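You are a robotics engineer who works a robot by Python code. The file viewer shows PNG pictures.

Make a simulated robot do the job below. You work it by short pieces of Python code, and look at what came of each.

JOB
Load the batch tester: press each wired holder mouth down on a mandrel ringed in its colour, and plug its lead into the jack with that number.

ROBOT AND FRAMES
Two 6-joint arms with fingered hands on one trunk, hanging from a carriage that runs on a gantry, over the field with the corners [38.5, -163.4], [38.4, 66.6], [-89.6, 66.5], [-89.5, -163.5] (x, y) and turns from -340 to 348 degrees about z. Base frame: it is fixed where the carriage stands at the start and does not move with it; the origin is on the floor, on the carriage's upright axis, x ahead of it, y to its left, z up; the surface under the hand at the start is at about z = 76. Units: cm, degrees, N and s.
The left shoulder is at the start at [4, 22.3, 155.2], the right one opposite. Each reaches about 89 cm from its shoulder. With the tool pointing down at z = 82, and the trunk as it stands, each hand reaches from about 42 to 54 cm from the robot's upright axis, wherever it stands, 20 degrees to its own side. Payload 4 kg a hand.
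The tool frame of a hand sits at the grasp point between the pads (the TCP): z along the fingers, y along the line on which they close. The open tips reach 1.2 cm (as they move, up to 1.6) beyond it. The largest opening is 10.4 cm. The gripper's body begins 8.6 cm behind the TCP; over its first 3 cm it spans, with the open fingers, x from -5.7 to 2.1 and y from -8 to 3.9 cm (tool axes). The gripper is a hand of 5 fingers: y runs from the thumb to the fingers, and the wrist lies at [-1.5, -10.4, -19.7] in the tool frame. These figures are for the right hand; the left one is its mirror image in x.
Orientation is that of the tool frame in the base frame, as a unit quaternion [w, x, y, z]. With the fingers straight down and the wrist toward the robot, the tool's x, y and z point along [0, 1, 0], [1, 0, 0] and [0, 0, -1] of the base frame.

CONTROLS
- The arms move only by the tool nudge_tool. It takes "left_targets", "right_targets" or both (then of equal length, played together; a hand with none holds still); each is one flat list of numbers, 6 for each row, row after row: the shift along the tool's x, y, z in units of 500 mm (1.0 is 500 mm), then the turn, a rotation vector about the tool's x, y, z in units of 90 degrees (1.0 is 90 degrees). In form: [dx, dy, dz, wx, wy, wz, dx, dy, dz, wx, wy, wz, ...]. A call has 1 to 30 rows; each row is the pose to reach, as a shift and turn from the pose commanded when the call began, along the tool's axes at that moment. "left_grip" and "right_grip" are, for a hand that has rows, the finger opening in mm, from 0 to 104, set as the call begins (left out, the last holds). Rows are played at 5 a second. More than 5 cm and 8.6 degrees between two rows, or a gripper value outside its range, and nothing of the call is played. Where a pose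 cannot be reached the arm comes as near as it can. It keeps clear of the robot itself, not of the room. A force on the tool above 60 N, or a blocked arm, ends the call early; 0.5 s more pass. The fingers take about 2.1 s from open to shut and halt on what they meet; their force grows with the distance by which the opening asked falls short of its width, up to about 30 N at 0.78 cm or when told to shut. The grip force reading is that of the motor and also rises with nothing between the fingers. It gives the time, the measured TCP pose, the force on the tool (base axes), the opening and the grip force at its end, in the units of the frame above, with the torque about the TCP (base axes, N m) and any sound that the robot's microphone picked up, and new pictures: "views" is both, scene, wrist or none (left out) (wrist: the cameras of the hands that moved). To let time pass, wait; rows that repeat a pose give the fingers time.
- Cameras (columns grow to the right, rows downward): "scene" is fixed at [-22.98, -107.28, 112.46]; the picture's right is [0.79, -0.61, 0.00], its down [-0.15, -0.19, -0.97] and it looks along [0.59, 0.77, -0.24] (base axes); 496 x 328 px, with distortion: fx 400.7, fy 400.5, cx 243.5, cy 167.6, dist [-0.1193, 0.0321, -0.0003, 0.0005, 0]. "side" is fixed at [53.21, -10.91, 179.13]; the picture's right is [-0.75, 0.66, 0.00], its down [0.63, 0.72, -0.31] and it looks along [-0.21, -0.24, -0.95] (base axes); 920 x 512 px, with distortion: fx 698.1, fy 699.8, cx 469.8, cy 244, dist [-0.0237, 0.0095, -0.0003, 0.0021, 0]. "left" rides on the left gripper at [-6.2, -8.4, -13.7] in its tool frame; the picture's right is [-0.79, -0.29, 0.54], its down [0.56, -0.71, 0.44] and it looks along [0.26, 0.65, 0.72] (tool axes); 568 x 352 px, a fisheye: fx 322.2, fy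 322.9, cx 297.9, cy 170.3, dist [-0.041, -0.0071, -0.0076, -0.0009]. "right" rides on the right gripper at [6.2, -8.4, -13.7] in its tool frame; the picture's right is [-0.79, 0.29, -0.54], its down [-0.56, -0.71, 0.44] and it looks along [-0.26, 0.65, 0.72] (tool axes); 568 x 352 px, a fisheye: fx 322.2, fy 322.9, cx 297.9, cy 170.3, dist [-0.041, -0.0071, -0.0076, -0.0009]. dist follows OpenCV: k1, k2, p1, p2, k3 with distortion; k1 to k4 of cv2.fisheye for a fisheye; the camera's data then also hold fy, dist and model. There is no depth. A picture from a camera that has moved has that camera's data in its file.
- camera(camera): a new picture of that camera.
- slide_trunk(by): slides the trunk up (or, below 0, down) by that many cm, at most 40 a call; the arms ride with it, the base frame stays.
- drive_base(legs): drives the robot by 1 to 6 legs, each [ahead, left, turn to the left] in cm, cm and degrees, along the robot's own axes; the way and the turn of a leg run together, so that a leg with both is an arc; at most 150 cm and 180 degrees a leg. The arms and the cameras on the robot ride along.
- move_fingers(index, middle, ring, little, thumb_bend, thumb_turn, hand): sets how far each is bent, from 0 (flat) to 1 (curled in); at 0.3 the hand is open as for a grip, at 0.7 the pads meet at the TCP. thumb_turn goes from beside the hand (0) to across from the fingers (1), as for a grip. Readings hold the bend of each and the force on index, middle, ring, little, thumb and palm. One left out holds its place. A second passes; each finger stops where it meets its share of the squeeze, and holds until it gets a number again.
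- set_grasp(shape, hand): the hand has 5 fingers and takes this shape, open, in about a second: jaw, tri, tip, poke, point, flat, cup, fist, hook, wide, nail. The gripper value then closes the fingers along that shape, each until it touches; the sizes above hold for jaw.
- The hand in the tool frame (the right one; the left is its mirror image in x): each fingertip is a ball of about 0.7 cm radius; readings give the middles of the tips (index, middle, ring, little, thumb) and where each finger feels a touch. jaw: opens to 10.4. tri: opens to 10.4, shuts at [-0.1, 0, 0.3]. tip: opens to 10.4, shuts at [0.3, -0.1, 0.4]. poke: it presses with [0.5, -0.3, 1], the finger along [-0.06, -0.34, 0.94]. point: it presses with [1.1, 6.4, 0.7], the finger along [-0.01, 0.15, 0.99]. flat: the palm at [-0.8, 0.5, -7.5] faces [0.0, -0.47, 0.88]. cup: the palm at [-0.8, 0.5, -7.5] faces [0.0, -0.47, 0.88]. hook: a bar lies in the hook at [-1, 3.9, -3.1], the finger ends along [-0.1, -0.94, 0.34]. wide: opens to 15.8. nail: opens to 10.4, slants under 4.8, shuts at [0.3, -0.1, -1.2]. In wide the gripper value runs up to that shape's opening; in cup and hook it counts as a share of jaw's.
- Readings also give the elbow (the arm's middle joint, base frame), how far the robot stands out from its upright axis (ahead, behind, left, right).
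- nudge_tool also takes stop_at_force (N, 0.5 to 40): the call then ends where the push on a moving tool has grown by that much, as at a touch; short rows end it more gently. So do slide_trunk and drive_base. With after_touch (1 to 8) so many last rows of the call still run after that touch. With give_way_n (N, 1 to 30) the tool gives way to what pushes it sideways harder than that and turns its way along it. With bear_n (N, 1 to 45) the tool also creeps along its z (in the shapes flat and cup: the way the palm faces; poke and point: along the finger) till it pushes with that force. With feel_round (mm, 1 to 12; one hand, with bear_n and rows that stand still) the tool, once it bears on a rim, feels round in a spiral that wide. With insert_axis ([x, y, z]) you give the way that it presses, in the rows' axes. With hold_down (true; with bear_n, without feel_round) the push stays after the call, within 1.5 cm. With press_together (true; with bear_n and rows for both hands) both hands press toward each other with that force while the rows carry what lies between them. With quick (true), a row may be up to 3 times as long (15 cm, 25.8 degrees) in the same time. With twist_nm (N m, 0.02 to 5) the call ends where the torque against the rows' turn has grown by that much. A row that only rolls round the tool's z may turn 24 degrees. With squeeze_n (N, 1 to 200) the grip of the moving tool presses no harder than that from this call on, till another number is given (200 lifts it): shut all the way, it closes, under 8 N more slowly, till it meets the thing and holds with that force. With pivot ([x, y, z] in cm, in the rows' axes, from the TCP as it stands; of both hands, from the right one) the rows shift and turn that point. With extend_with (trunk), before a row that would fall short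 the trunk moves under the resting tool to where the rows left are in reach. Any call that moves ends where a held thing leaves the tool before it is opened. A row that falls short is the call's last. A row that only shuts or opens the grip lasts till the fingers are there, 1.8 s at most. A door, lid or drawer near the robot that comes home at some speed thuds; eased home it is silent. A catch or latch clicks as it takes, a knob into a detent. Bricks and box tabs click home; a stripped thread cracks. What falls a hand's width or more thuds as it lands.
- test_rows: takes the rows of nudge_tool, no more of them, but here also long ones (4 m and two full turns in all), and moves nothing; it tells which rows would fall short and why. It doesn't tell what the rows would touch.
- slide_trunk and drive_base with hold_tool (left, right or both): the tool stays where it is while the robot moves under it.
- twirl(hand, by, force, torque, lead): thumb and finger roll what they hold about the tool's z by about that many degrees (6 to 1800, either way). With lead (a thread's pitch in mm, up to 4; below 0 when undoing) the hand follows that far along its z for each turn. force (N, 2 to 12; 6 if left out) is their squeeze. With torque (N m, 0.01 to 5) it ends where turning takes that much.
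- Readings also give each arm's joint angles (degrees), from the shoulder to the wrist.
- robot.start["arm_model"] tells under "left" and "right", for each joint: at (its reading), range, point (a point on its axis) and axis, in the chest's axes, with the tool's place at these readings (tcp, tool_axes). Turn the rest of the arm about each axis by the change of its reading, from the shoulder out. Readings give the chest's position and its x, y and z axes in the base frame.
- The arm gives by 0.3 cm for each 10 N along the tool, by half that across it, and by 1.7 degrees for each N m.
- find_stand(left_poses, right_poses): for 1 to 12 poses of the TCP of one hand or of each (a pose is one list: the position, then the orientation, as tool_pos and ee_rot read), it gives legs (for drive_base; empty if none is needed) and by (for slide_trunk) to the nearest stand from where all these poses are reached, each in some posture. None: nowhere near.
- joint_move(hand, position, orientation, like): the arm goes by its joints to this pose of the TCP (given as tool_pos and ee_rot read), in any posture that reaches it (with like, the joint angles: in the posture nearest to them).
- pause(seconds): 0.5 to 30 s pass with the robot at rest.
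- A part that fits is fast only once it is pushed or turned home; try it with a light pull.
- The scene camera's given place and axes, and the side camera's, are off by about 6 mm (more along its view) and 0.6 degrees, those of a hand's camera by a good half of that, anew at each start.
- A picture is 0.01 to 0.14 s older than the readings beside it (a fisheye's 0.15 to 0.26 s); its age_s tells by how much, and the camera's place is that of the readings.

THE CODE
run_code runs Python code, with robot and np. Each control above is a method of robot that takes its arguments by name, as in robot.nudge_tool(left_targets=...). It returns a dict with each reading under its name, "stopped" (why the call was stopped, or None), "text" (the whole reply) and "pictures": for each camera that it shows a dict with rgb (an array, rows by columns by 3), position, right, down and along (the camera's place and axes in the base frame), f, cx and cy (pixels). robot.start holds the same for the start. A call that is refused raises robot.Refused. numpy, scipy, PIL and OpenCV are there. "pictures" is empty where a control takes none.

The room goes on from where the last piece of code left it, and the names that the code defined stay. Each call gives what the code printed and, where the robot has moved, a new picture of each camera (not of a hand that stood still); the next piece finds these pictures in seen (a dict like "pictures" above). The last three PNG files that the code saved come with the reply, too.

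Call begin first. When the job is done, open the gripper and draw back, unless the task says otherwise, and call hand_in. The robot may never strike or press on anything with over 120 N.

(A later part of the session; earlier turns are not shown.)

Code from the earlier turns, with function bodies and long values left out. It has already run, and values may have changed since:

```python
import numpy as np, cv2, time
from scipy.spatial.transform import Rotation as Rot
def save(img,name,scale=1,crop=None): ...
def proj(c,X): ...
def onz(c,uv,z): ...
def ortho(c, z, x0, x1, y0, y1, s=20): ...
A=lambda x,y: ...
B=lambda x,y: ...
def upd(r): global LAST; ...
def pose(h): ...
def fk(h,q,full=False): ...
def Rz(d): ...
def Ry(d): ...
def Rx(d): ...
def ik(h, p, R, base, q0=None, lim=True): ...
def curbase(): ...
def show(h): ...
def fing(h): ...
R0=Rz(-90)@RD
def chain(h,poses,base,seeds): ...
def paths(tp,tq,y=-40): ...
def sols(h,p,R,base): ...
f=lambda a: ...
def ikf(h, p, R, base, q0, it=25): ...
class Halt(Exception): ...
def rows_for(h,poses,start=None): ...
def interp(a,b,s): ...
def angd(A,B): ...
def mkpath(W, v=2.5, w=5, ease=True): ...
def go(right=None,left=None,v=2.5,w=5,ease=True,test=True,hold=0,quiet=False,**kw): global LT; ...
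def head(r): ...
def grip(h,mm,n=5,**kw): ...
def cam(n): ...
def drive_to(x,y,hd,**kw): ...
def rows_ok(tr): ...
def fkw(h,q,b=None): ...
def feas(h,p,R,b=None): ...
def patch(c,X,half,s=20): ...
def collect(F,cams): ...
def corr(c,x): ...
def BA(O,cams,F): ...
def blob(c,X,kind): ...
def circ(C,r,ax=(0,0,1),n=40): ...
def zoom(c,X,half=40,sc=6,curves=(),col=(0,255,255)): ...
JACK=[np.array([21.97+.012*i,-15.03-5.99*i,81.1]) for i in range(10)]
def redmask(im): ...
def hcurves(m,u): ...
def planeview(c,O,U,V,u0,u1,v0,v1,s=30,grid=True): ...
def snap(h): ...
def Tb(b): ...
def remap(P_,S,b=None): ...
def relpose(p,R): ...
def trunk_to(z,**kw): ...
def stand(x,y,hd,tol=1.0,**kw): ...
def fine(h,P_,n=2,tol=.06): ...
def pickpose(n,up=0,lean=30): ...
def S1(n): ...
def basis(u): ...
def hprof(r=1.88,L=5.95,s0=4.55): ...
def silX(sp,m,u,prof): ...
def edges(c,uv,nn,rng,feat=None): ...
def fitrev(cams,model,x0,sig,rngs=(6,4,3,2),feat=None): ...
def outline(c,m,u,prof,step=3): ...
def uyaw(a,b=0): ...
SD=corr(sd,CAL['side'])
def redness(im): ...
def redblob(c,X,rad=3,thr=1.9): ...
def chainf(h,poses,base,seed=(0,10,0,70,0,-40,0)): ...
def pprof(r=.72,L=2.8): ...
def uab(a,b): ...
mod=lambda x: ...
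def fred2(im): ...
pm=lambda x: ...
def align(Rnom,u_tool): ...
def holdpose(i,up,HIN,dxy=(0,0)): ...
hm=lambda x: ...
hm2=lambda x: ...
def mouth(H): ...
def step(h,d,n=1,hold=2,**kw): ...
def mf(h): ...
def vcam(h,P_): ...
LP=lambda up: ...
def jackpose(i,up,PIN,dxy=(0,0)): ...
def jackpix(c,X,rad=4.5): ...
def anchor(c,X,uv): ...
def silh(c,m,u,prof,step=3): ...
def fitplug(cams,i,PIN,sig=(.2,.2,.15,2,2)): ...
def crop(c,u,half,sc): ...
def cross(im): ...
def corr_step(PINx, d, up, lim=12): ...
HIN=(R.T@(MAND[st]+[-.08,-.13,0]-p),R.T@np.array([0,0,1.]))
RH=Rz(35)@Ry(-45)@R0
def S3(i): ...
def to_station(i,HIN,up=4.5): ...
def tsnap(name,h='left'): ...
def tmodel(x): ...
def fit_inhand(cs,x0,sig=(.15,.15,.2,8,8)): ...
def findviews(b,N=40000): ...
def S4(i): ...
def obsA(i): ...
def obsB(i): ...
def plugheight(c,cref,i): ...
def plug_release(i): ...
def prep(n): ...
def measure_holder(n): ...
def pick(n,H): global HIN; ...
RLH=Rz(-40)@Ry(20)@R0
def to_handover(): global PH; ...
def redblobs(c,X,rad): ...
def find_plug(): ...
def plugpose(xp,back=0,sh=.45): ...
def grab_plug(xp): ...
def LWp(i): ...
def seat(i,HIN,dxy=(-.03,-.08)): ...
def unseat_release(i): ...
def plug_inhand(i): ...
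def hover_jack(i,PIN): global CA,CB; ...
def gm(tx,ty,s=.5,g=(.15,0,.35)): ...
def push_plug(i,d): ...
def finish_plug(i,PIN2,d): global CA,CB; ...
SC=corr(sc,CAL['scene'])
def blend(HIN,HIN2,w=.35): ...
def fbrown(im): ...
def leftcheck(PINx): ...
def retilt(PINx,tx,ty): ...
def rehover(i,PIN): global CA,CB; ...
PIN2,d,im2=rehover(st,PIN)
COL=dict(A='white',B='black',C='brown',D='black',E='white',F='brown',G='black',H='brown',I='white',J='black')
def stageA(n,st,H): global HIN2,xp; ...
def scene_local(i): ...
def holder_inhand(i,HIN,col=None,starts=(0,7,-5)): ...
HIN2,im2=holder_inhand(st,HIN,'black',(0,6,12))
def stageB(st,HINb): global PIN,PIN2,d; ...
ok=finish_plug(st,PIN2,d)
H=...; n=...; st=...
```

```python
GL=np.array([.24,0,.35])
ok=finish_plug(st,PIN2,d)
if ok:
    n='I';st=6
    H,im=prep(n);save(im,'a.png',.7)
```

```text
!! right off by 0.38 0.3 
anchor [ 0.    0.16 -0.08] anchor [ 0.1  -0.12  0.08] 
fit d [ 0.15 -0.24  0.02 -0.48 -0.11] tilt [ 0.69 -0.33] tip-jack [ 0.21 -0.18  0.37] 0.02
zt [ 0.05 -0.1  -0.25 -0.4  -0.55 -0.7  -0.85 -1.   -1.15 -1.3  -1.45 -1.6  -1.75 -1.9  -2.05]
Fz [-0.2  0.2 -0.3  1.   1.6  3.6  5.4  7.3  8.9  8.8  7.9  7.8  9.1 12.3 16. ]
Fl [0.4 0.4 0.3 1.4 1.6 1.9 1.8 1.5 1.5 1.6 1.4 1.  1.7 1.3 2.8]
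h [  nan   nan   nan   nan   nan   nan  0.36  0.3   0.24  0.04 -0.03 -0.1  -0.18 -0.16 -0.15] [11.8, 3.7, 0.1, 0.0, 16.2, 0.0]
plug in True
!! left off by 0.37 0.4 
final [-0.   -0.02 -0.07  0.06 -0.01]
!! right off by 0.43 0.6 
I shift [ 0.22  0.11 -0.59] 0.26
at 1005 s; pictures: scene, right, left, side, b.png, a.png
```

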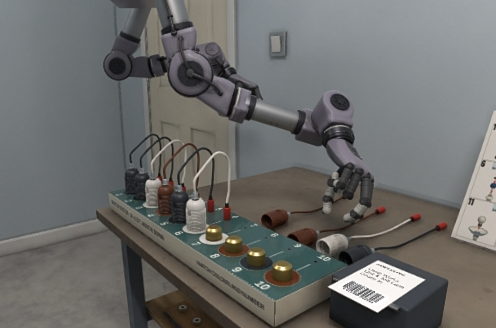

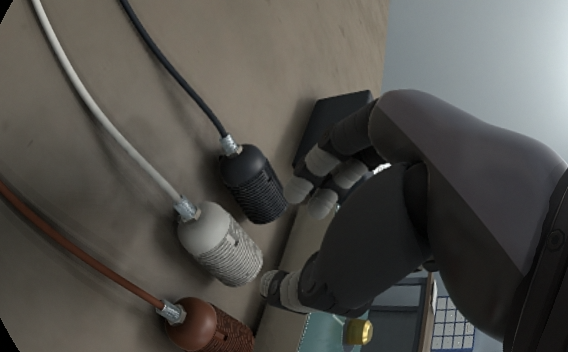

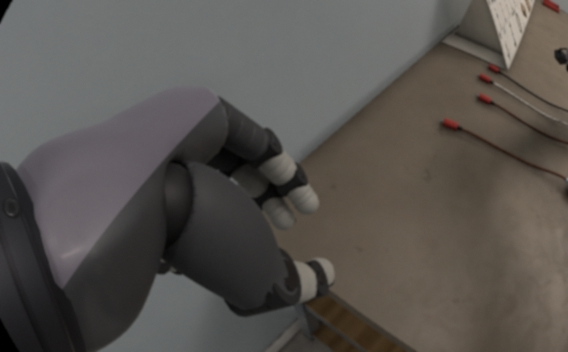

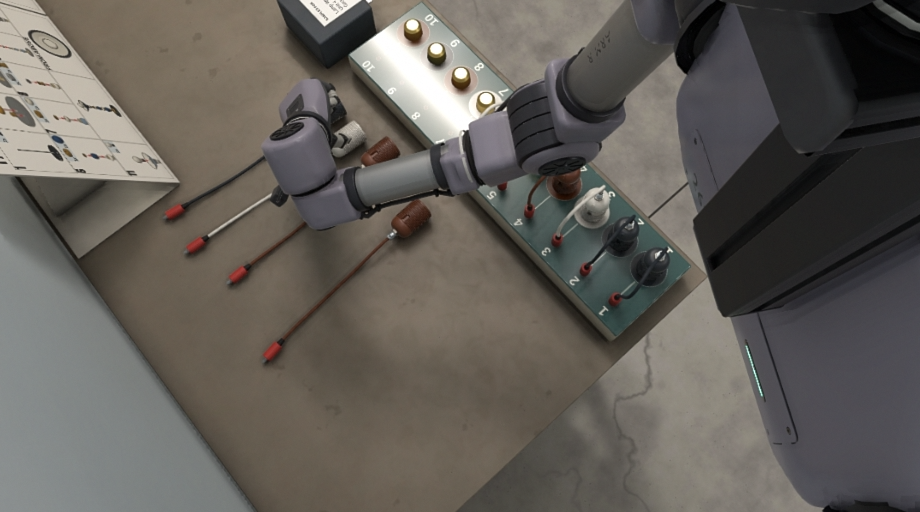

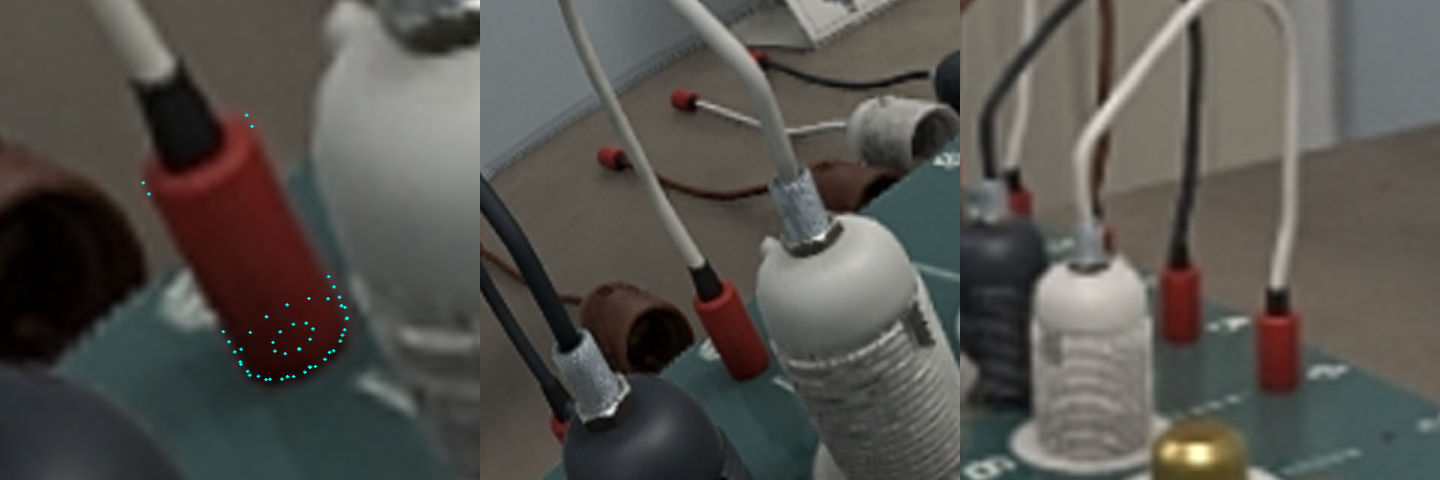

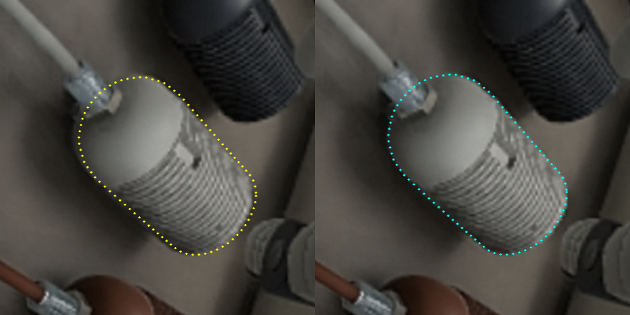

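```python
grip('right',42,2);stageA(n,st,H)
```

```text
at [ 0.2  -0.21 -0.01] [0.6, 0.6, -0.1] [0.0, 0.1, 0.1, 0.0, 0.1, 0.0]
grip 3.01 [8.5, 9.4, 0.0, 0.0, 17.3, 0.1] [[0.69, 1.86, 0.37], [-0.95, 1.86, 0.52], None, None, [-0.02, -1.84, 0.41]]
!! right off by 0.44 0.2 
plug [ 37.14 -57.81  99.44   2.69   0.53] miss 0.05 off [ 0.44 -0.81 -0.56] 0.22
refit [ 0.05  0.09 -0.3  -0.87 -1.27] 0.08
plug grip 0.73 [7.0, 6.6, 0.0, 0.1, 13.8, 0.0] [[-0.41, 0.56, 0.36], [0.71, 0.55, 0.6], None, None, [0.08, -0.75, 0.27]]
   0 [-0.11 -0.03 -0.09  4.96 -6.31] 0.41
   7 [-0.1  -0.02 -0.07  5.01 -8.28] 0.44
   -5 [-0.1  -0.02 -0.07  5.17 -8.24] 0.38
holder fit [-0.1  -0.02 -0.07  5.17 -8.24] mouth [ 0.37  0.27 -0.01] 0.38
(array([-2.94, -0.01,  1.98]), array([ 0.87,  0.  , -0.5 ])) (array([-2.72, -0.14,  2.79]), array([ 0.76,  0.06, -0.65]))
at 1057 s; pictures: scene, right, left, side, a.png, b.png
```

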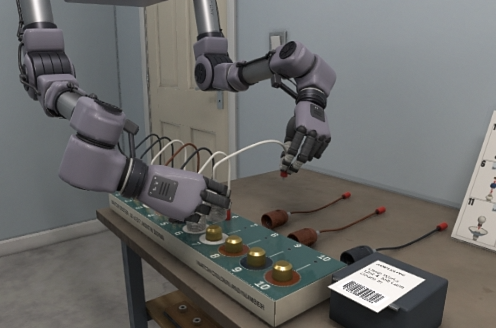

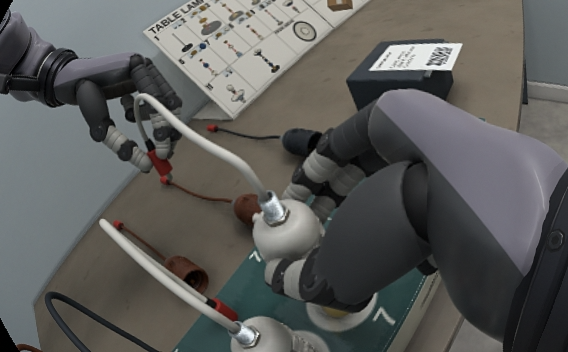

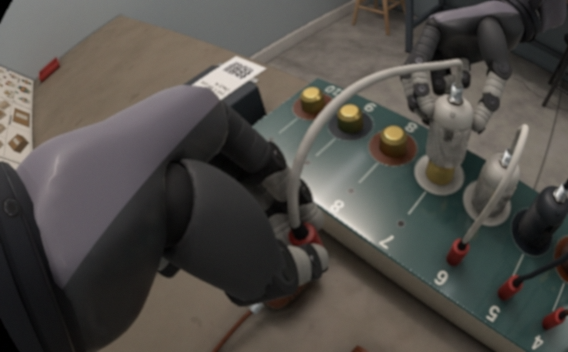

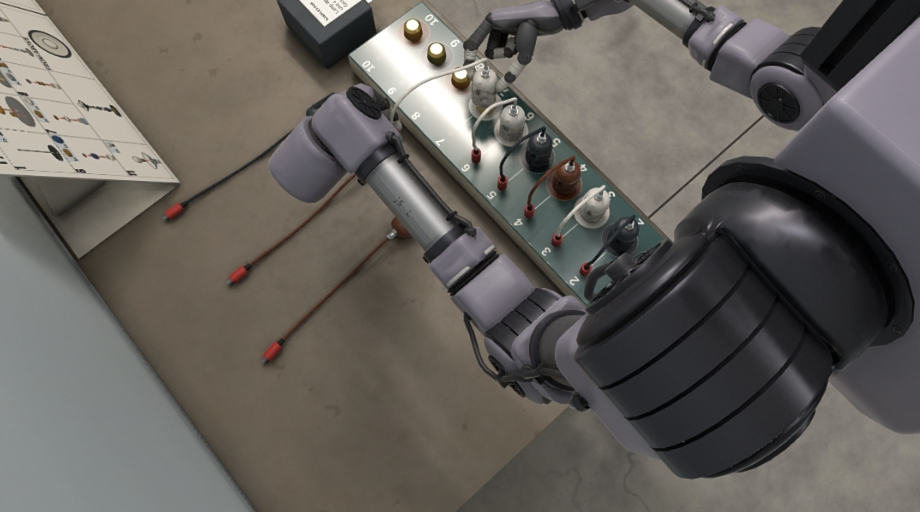

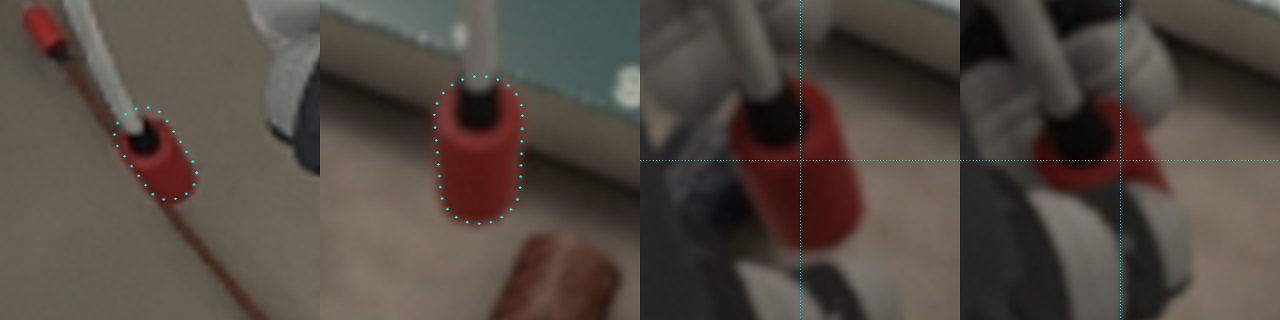

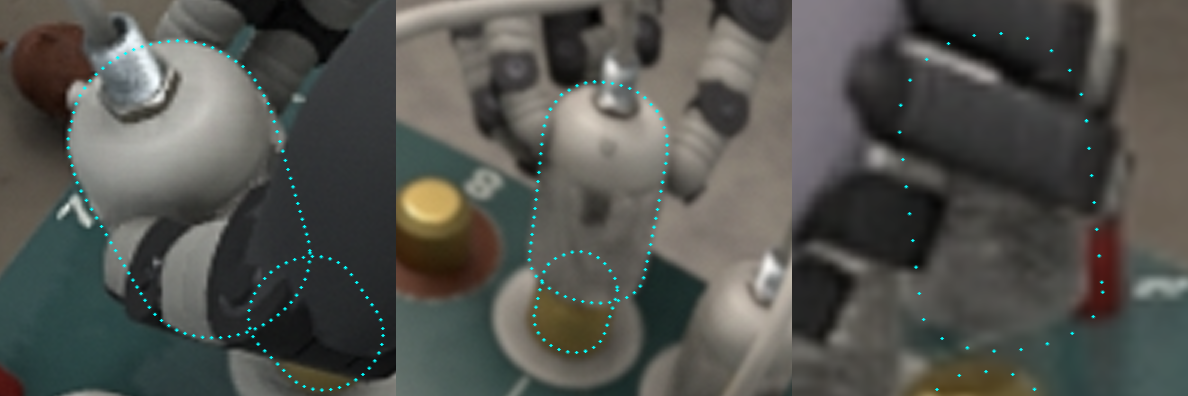

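```python
print('printer',[onz(SD,u,84.6) for u in [B(68,135),B(218,32),(279,2)]])
print('label',[onz(SC,A(*u),84.8) for u in [(952,548),(1150,648),(1342,518),(1157,442)]],'box',[onz(SC,A(*u),84.4) for u in [(970,500),(1143,408),(1433,520),(1250,645)]])
stageB(st,blend(HIN,HIN2,.35))
```

```text
printer [array([ 28.51, -74.88,  84.6 ]), array([ 18.48, -74.69,  84.6 ]), array([ 28.98, -86.01,  84.6 ])]
label [array([ 13.03, -78.99,  84.8 ]), array([ 13.08, -86.33,  84.8 ]), array([ 23.96, -86.44,  84.8 ]), array([ 24.06, -79.22,  84.8 ])] box [array([ 16.39, -76.96,  84.4 ]), array([ 26.73, -76.87,  84.4 ]), array([ 26.75, -88.3 ,  84.4 ]), array([ 15.88, -87.91,  84.4 ])]
z [2.63 2.01 1.74 1.21 0.91 0.74 0.73 0.49 0.3  0.26 0.25]
Fz [-0.6 -0.4  0.8  2.2  4.5  6.2  7.6  6.7  8.2 11.9 15.1]
Flat [0.5 0.4 0.8 0.9 0.6 0.8 1.2 0.5 0.6 2.8 2.6] end xy [-0.01 -0.18] ff [10.2, 8.4, 0.0, 0.0, 19.3, 0.0]
seated True
unloaded [1.55 0.02 6.96]
in hand [ 0.32 -0.07  0.6   3.05 12.41] 0.17
anchor [-0.01 -0.03  0.  ] anchor [-0.04  0.05 -0.03] 
fit d [ 0.05  0.25  0.02  0.4  -0.17] tilt [ 0.86 -0.07] tip-jack [0.08 0.15 0.83] 0.04
(array([ 0.29, -0.23,  0.73]), array([-0.18,  0.05, -0.98])) [[-0.35, 0.49, 0.25], [0.66, 0.47, 0.38], None, None, [0.03, -0.8, 0.29]] [7.8, 8.6, 0.0, 0.1, 13.7, 0.0]
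at 1091 s; pictures: scene, right, left, side, a.png, b.png
```

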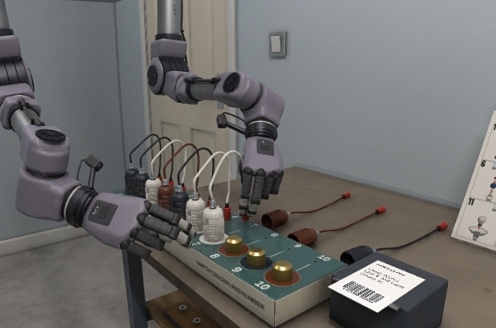

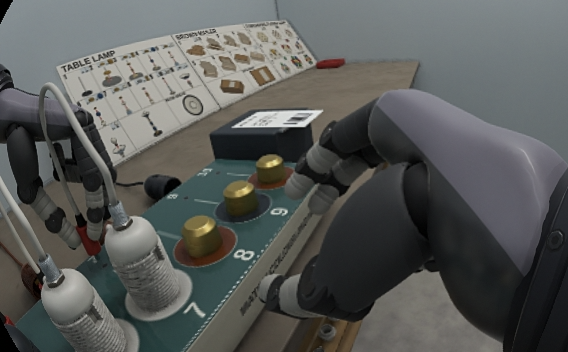

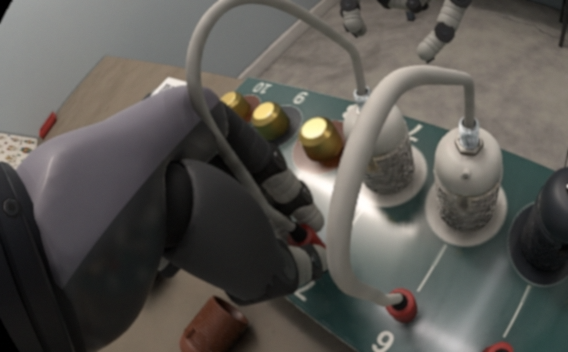

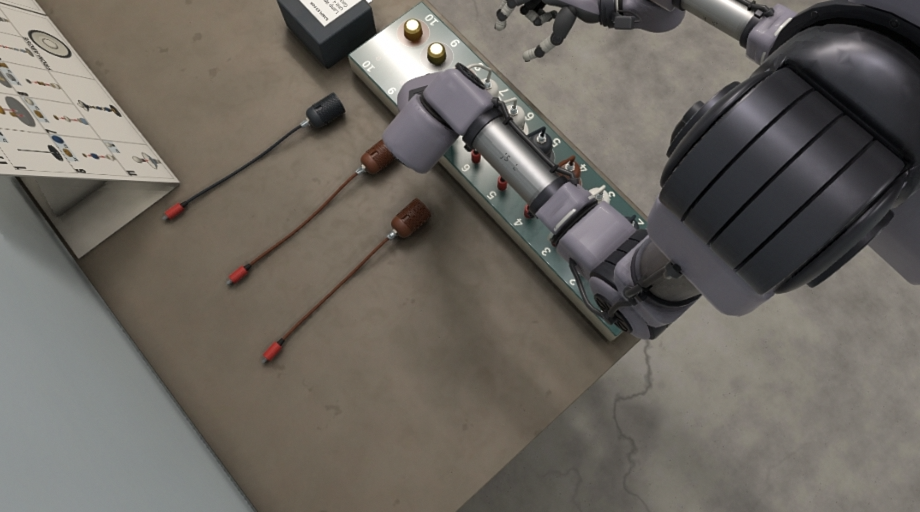

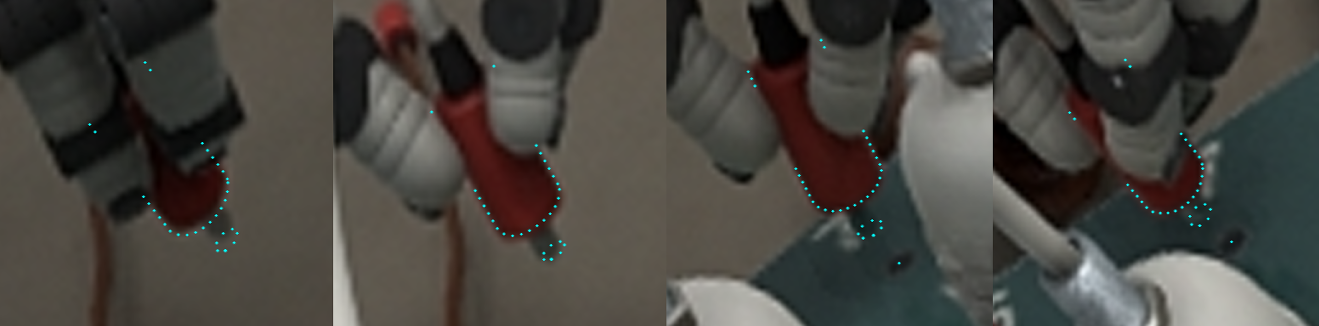

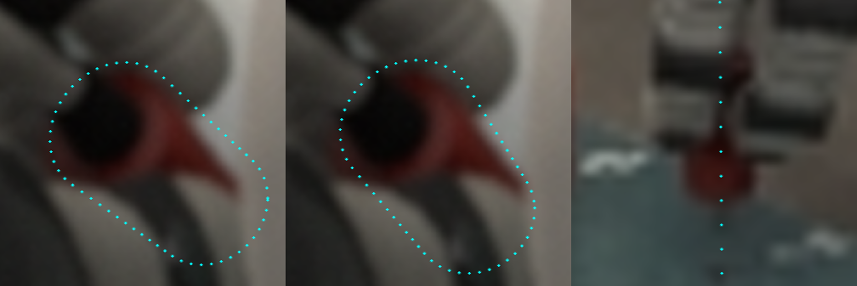

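```python
ok=finish_plug(st,PIN2,d)
if ok:
    n='F';st=7
    H,im=prep(n);save(im,'a.png',.7)
```

```text
zt [ 0.05 -0.1  -0.25 -0.4  -0.55 -0.7  -0.85 -1.   -1.15 -1.3  -1.45 -1.6  -1.75]
Fz [ 0.   1.4  2.8  3.5  5.8  7.2 10.1 11.2 10.2  8.1 11.8 11.6 16.4]
Fl [0.3 0.8 0.5 1.2 0.2 0.7 2.  1.8 1.7 0.5 2.8 1.8 3.5]
h [  nan   nan   nan   nan  0.44  0.44  0.34  0.32  0.11 -0.   -0.    0.01 -0.02] [8.8, 8.3, 0.1, 0.0, 17.4, 0.1]
plug in True
!! left off by 0.42 0.3 
final [-0.   -0.05  0.    0.32 -0.02]
F shift [ 0.01 -0.17 -0.93] 0.21
at 1126 s; pictures: scene, right, left, side, b.png, a.png
```

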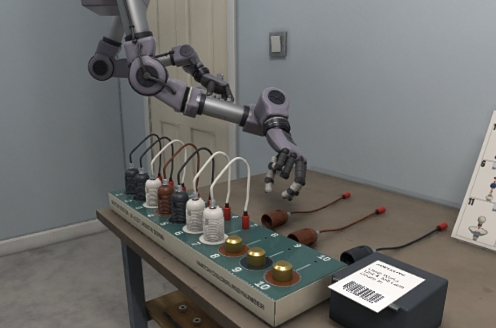

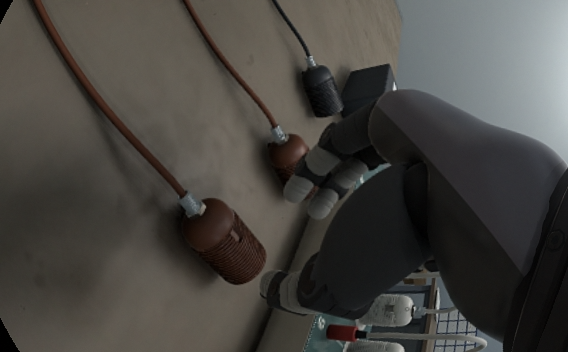

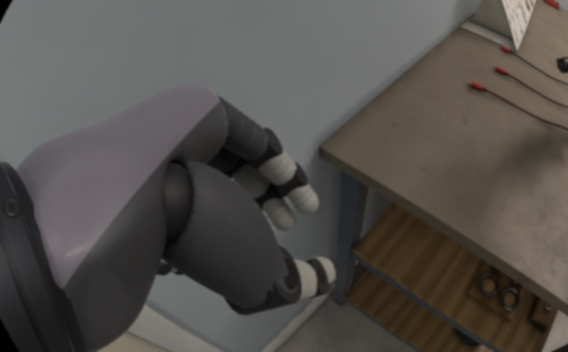

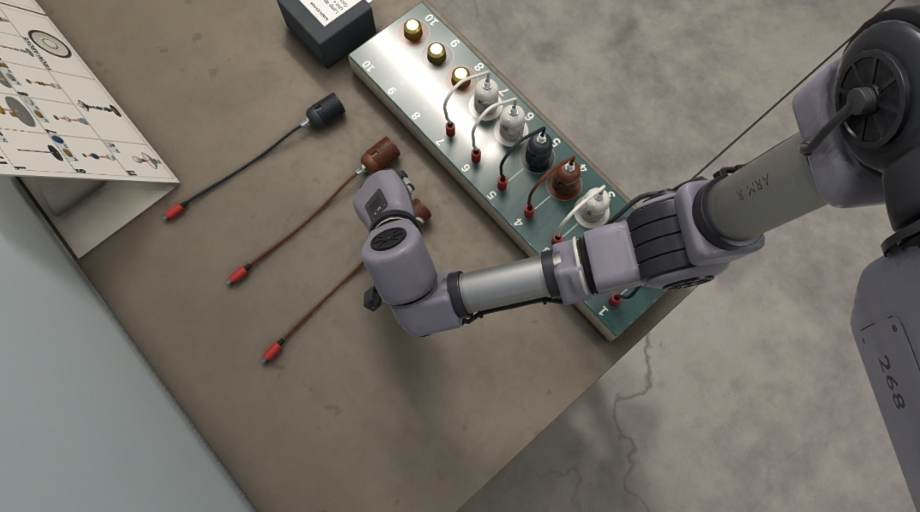

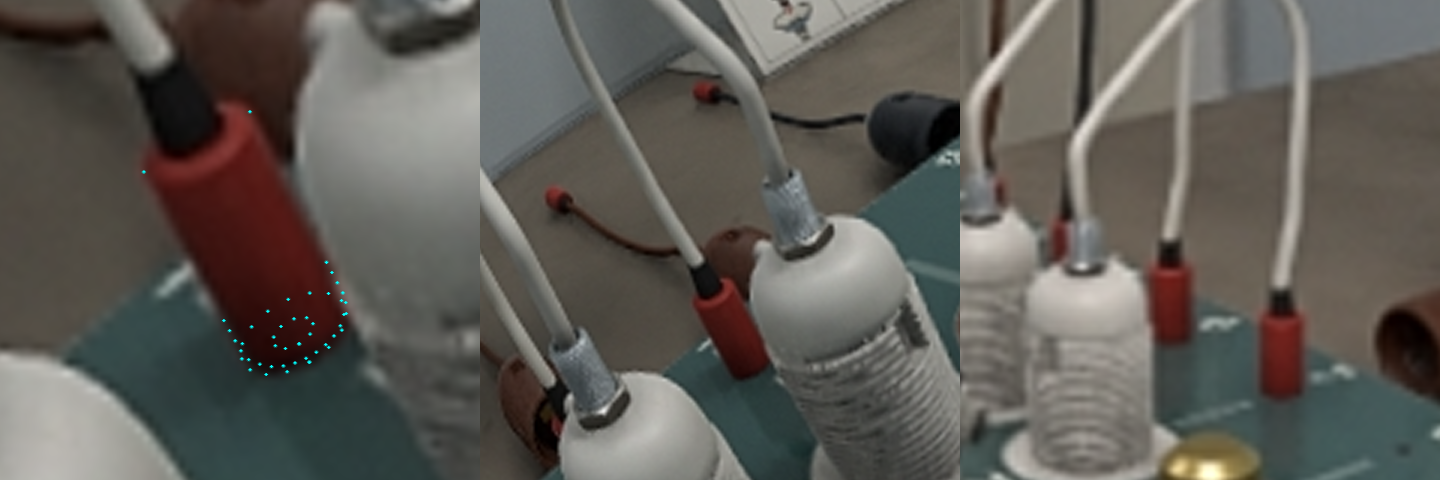

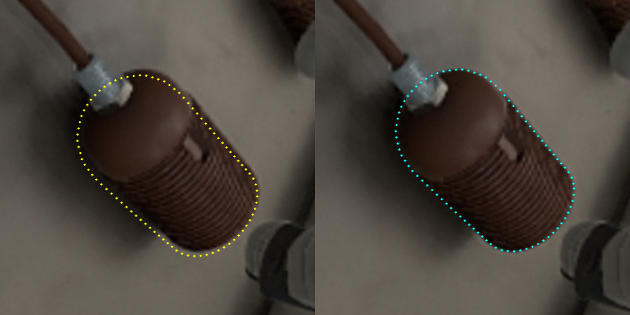

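```python
stageA(n,st,H)
```

```text
at [0.1  0.14 0.12] [-0.2, 0.6, -0.2] [0.0, 0.1, 0.0, 0.0, 0.0, 0.0]
grip 2.99 [8.6, 9.2, 0.0, 0.0, 17.1, 0.0] [[0.6, 1.87, 0.26], [-0.98, 1.74, 0.4], None, None, [0.01, -1.73, 0.41]]
plug [ 34.94 -40.53  99.44   1.39  -2.31] miss 0.03 off [ 1.2  -1.17 -0.62] 0.17
refit [-0.04 -0.04  0.19 -0.43  1.14] 0.22
plug grip 0.63 [7.7, 7.5, 0.1, 0.0, 14.3, 0.0] [[-0.38, 0.82, 0.49], [0.64, 0.51, 0.76], None, None, [-0.01, -0.74, 0.32]]
!! right off by 0.37 0.3 
   0 [ 0.18 -0.03 -0.04  1.14 -0.52] 0.48
   7 [ 0.18 -0.03 -0.04  1.03 -0.61] 0.49
   -5 [ 0.2  -0.01 -0.01  1.85 -4.2 ] 0.52
holder fit [ 0.18 -0.03 -0.04  1.14 -0.52] mouth [ 0.21  0.04 -0.03] 0.48
(array([-2.93,  0.  ,  1.99]), array([ 0.87, -0.  , -0.5 ])) (array([-2.86,  0.04,  2.61]), array([ 0.85,  0.03, -0.53]))
at 1179 s; pictures: scene, right, left, side, a.png, b.png
```

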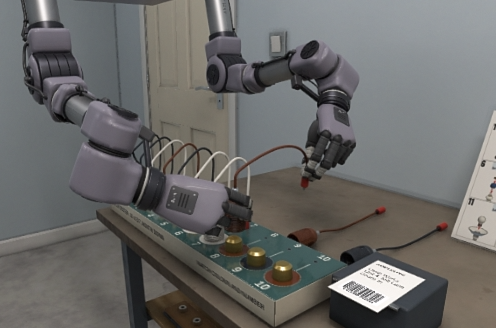

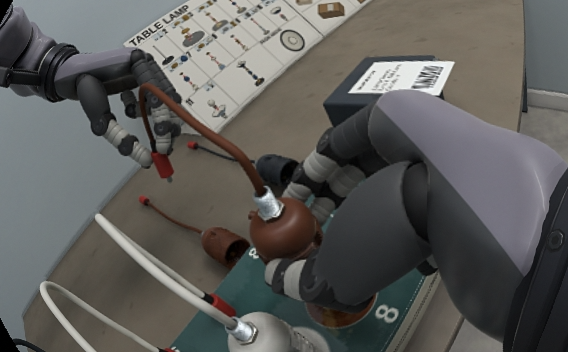

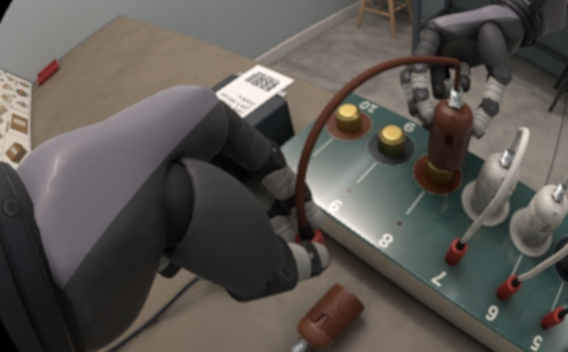

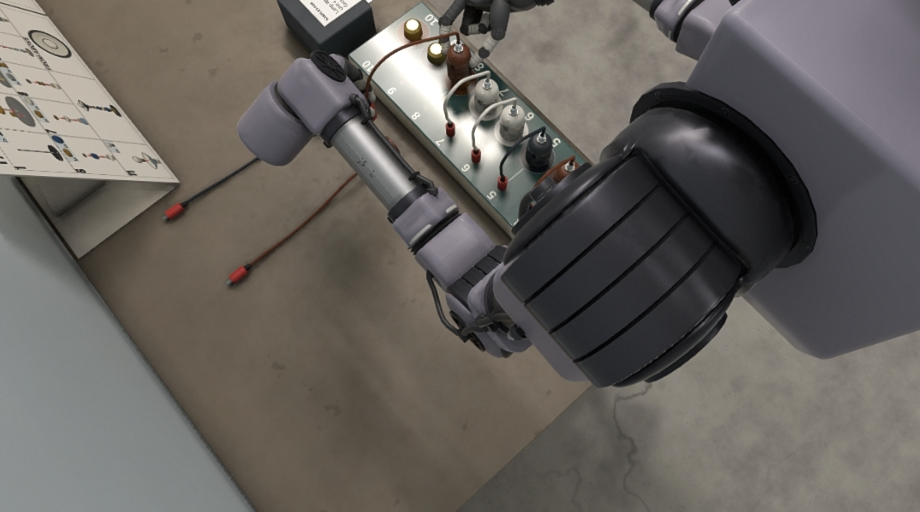

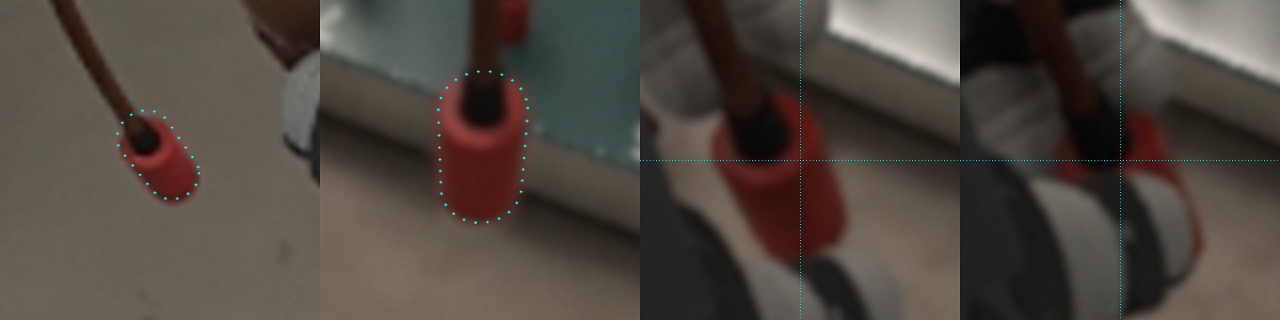

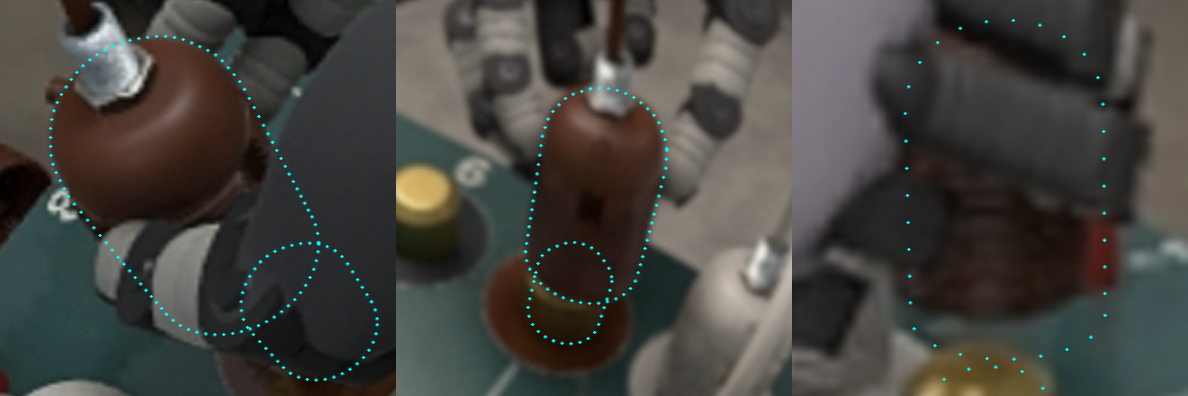

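```python
p,R=pose('left');cr=snap('right');cl=snap('left');cc=snap('scene')
save(np.hstack([zoom(cr,p+R@np.array([0,0,.8]),30,7),crop(cl,(310,238),30,7),zoom(cc,p,21,10)]),'a.png');fing('left');print(LAST.get('left_touch'))
```

```text
left tri bend [0.68, 0.7, 1.0, 1.0, 0.67, 1.0] ff [7.1, 7.1, 0.1, 0.0, 12.2, 0.1] tips [[-0.61, 0.99, 0.38], [0.96, 0.75, 0.36], [2.65, -0.51, -6.6], [4.31, -0.73, -7.01], [-0.05, -1.26, 0.28]] w 0.55
[[-0.36, 0.65, 0.61], [0.58, 0.53, 0.43], None, None, [0.0, -0.7, 0.39]]
at 1179 s; pictures: a.png
```

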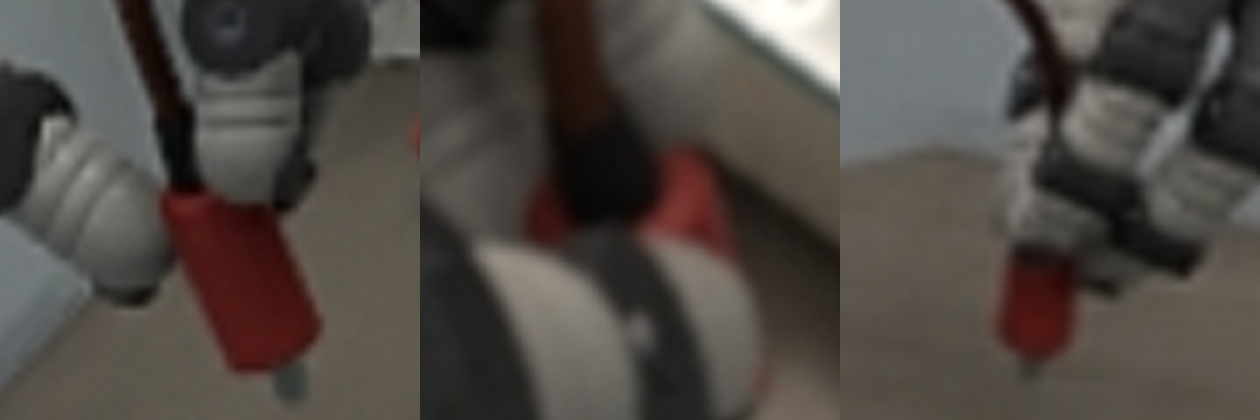

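```python
def plugpose(xp,back=0,sh=.25):
    u=uab(xp[3],xp[4]);Rr=Rot.align_vectors([u],[[0,0,1.]])[0].as_matrix()@RLH
    return (xp[:3]+sh*u-Rr@GL+back*(Rz(-40)@np.array([1,0,.3])),Rr)
trunk_to(162);y=JACK[st][1]
drive_to(28.5,y+47,-90);b=curbase();y=b[1]-56
T2=(np.array([b[0]-1.5,y,114.]),RH);PH=T2[0]+Rz(35)@np.array([10.0,0,-14.0])
xq=np.r_[PH+[.8,-1.1,-.3],1,-1]
go(right=T2,left=plugpose(xq,0,1.0),v=2,w=4);fing('left')
grip('left',30,5);p,R=pose('left')
go(left=(p+Rz(-40)@np.array([6,0,3]),RLH),v=1.5);upd(robot.pause(seconds=4))
xp,im0=find_plug();im1=grab_plug(xp);save(np.hstack([im0,im1]),'a.png',.8)
to_station(st,HIN,4.2);HIN2,im2=holder_inhand(st,HIN,COL[n],(0,));print(HIN,HIN2)
p,R=pose('left');save(np.hstack([im2,zoom(snap('right'),p+R@np.array([0,0,.8]),33,6)]),'b.png',.9)
```

```text
left tri bend [0.69, 0.7, 1.0, 1.0, 0.67, 1.0] ff [7.2, 7.2, 0.0, 0.0, 12.0, 0.0] tips [[-0.61, 0.99, 0.38], [0.96, 0.75, 0.36], [2.65, -0.51, -6.6], [4.31, -0.73, -7.01], [-0.05, -1.26, 0.28]] w 0.55
plug [ 36.11 -60.88  99.36   2.64   0.07] miss 0.03 off [ 0.57 -0.75 -0.64] 0.2
refit [ 0.01  0.04 -0.02 -0.63 -0.21] 0.15
plug grip 0.63 [6.7, 7.9, 0.0, 0.1, 14.3, 0.1] [[-0.4, 0.67, 0.32], [0.71, 0.5, 0.53], None, None, [0.08, -0.76, 0.33]]
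   0 [-0.07  0.1   0.04  3.17 -2.23] 0.44
holder fit [-0.07  0.1   0.04  3.17 -2.23] mouth [0.06 0.28 0.05] 0.44
(array([-2.93,  0.  ,  1.99]), array([ 0.87, -0.  , -0.5 ])) (array([-2.81, -0.24,  2.51]), array([ 0.82,  0.06, -0.57]))
at 1211 s; pictures: scene, side, a.png, b.png
```

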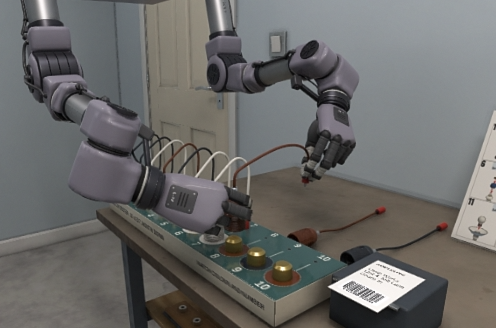

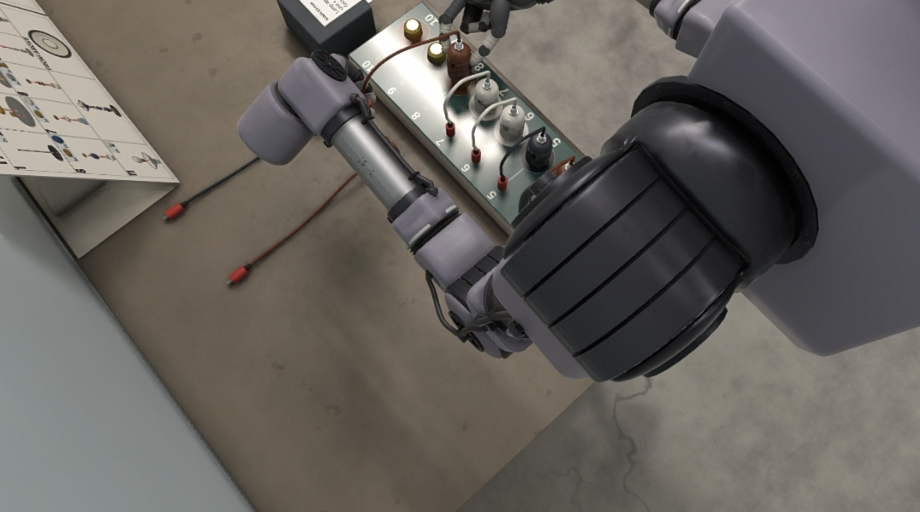

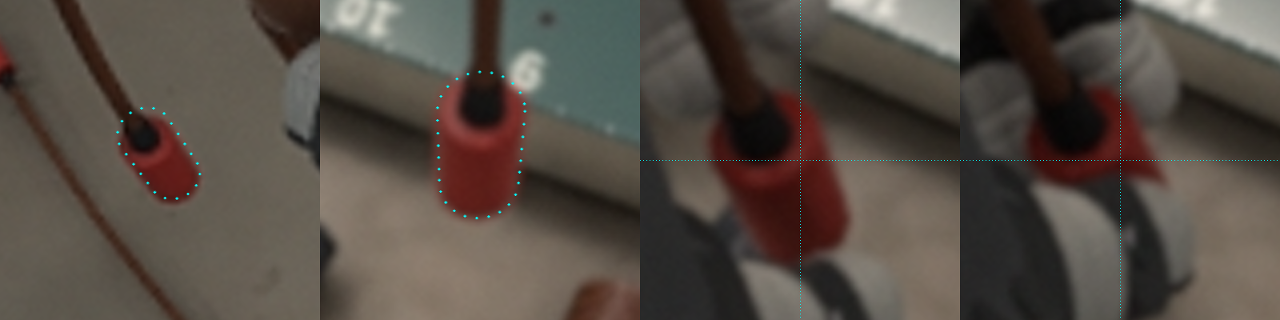

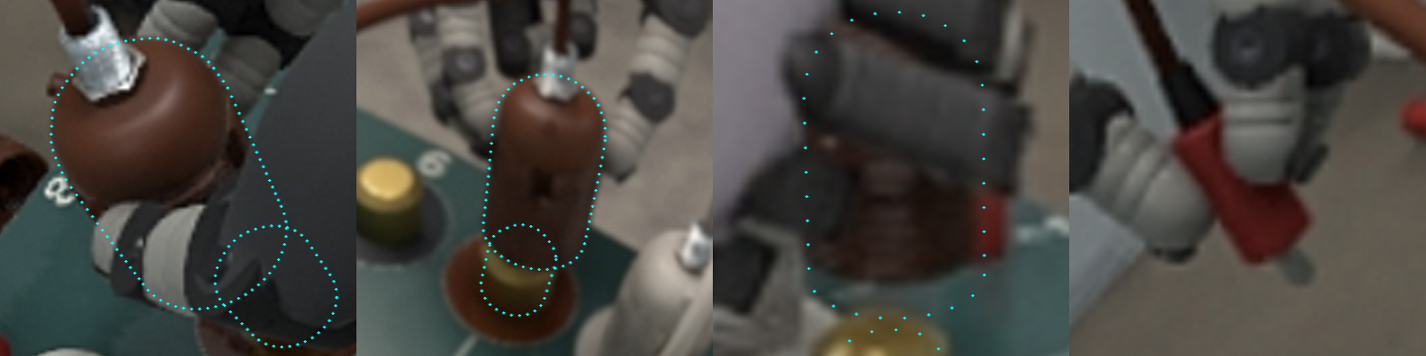

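```python
def plug_inhand(i):
    J=JACK[i]
    go(left=(np.array([33,J[1]+3,91.]),Rz(-35)@Ry(25)@R0))
    stand(*S4(i)[:3],tol=.7)
    go(right=obsB(i),left=(np.array([28,J[1]-.5,87.5]),Rz(-80)@Ry(8)@R0),hold=2);cs=[tsnap('right')]
    go(left=(np.array([29,J[1]-.5,87.5]),Rz(0)@Ry(15)@R0),hold=2);cs.append(tsnap('right'))
    x0=np.array([.3,-.1,.7,3,9])
    xi,e,im=fit_inhand(cs,x0,(.25,.25,.25,5,8));print('in hand',xi,round(e,2))
    return (xi[:3]*.5+x0[:3]*.5,tmodel(xi)[1]),im
stageB(st,blend(HIN,HIN2,.45))
```

```text
z [ 2.48  2.22  1.71  1.25  1.05  0.7   0.68  0.62  0.27  0.18  0.   -0.03]
Fz [-0.4 -0.3 -0.1  0.2  1.9  3.7  5.4  8.4  7.   8.9 14.7 17.2]
Flat [0.5 0.1 0.4 1.3 1.7 1.2 1.6 2.1 1.6 2.4 4.  3.6] end xy [-0.15 -0.28] ff [10.8, 9.7, 0.0, 0.0, 20.2, 0.0]
seated True
unloaded [-0.55 -2.31  3.71]
in hand [ 0.42 -0.05  0.28  3.66  9.97] 0.02
anchor [ 0.05  0.19 -0.02] anchor [-0.12  0.1  -0.11] 
fit d [-0.09  0.28 -0.08  0.31 -0.01] tilt [0.1  0.04] tip-jack [0.1  0.03 0.64] 0.1
(array([ 0.16, -0.29,  0.59]), array([-0.16,  0.06, -0.99])) [[-0.26, 0.49, 0.33], [0.72, 0.46, 0.55], None, None, [0.03, -0.71, 0.28]] [8.0, 10.2, 0.1, 0.0, 13.9, 0.0]
at 1248 s; pictures: scene, right, left, side, a.png, b.png
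```

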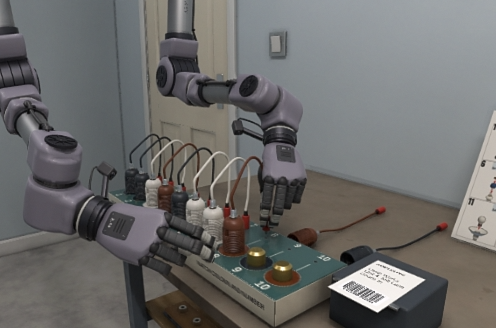

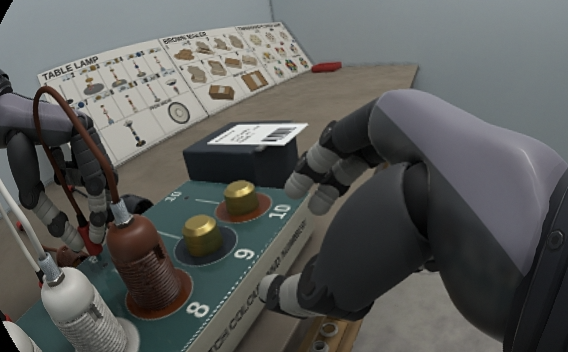

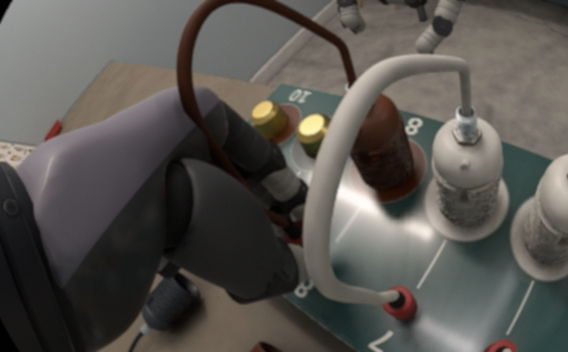

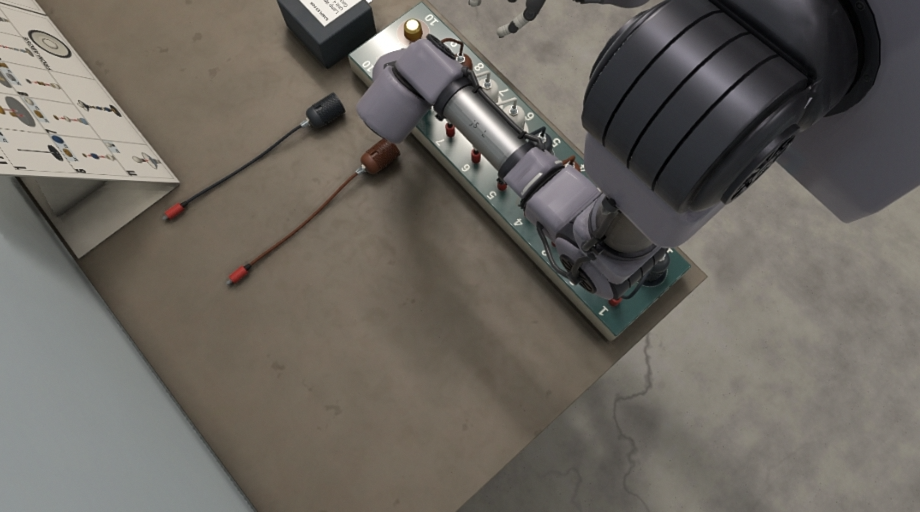

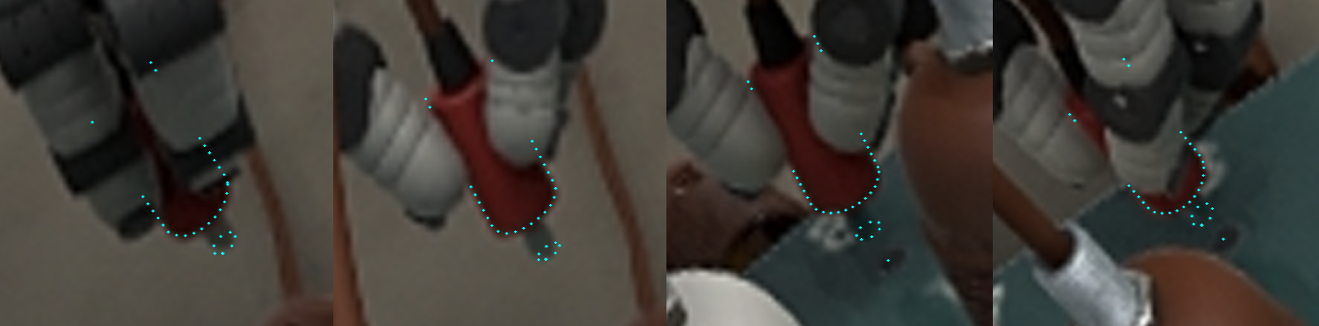

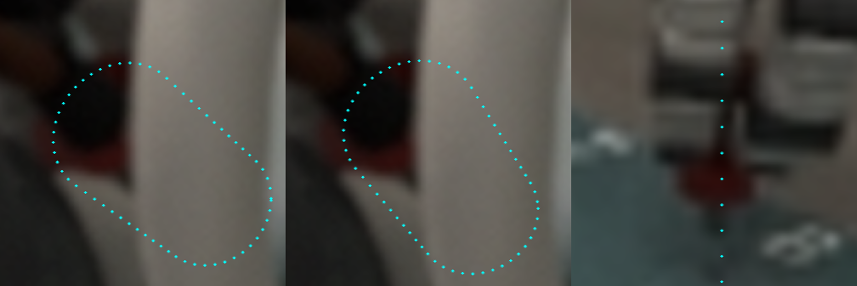

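```python
def jackpix(c,X,rad=4.5):
    s=40;im=ortho(c,X[2],X[0]-1.1,X[0]+1.1,X[1]-1.1,X[1]+1.1,s).astype(np.float32)[...,1]
    n_=41;yy,xx=np.mgrid[:n_,:n_]-20;rr=np.hypot(xx,yy)/s
    T=cv2.GaussianBlur((rr<.28).astype(np.float32),(0,0),3);T=-(T-T.mean())
    m=cv2.matchTemplate(im,T,cv2.TM_CCOEFF_NORMED)
    yy,xx=np.mgrid[:m.shape[0],:m.shape[1]];m2=np.where(np.hypot(yy+20-44,xx+20-44)<17,m,-1)
    iy,ix=np.unravel_index(m2.argmax(),m.shape)
    if m2.max()<.45: return None
    return proj(c,np.array([X[0]+1.1-(iy+20)/s,X[1]+1.1-(ix+20)/s,X[2]]))
PIN2,d,im2=fitplug([CA,CB],st,PIN2,sig=(.25,.25,.2,1.5,1.5));save(im2,'c.png')
ok=finish_plug(st,PIN2,d)
if ok:
    n='J';st=8
    H,im=prep(n);save(im,'a.png',.7)
```

```text
anchor [ 0.07  0.22 -0.01] anchor [-0.1   0.13 -0.08] 
fit d [ 0.03  0.02  0.    0.15 -0.1 ] tilt [ 0.26 -0.05] tip-jack [0.13 0.06 0.64] 0.08
zt [ 0.05 -0.1  -0.25 -0.4  -0.55 -0.7  -0.85 -1.   -1.15 -1.3  -1.45 -1.6  -1.75]
Fz [ 0.1  0.   1.   2.3  4.1  5.   7.9  9.2  8.9  7.6  7.8 12.4 14.3]
Fl [0.4 0.4 0.8 1.7 1.7 1.2 1.1 1.3 0.7 1.1 1.8 2.5 3.1]
h [  nan   nan   nan   nan  0.44  0.35  0.27  0.2   0.   -0.07 -0.16 -0.16 -0.14] [7.8, 11.2, 0.0, 0.1, 18.2, 0.1]
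plug in True
final [-0.   -0.03 -0.09 -0.05 -0.  ]
!! right off by 0.4 0.2 
J shift [ 0.1  -0.34  0.92] 0.25
at 1283 s; pictures: scene, right, left, side, c.png, b.png, a.png
```

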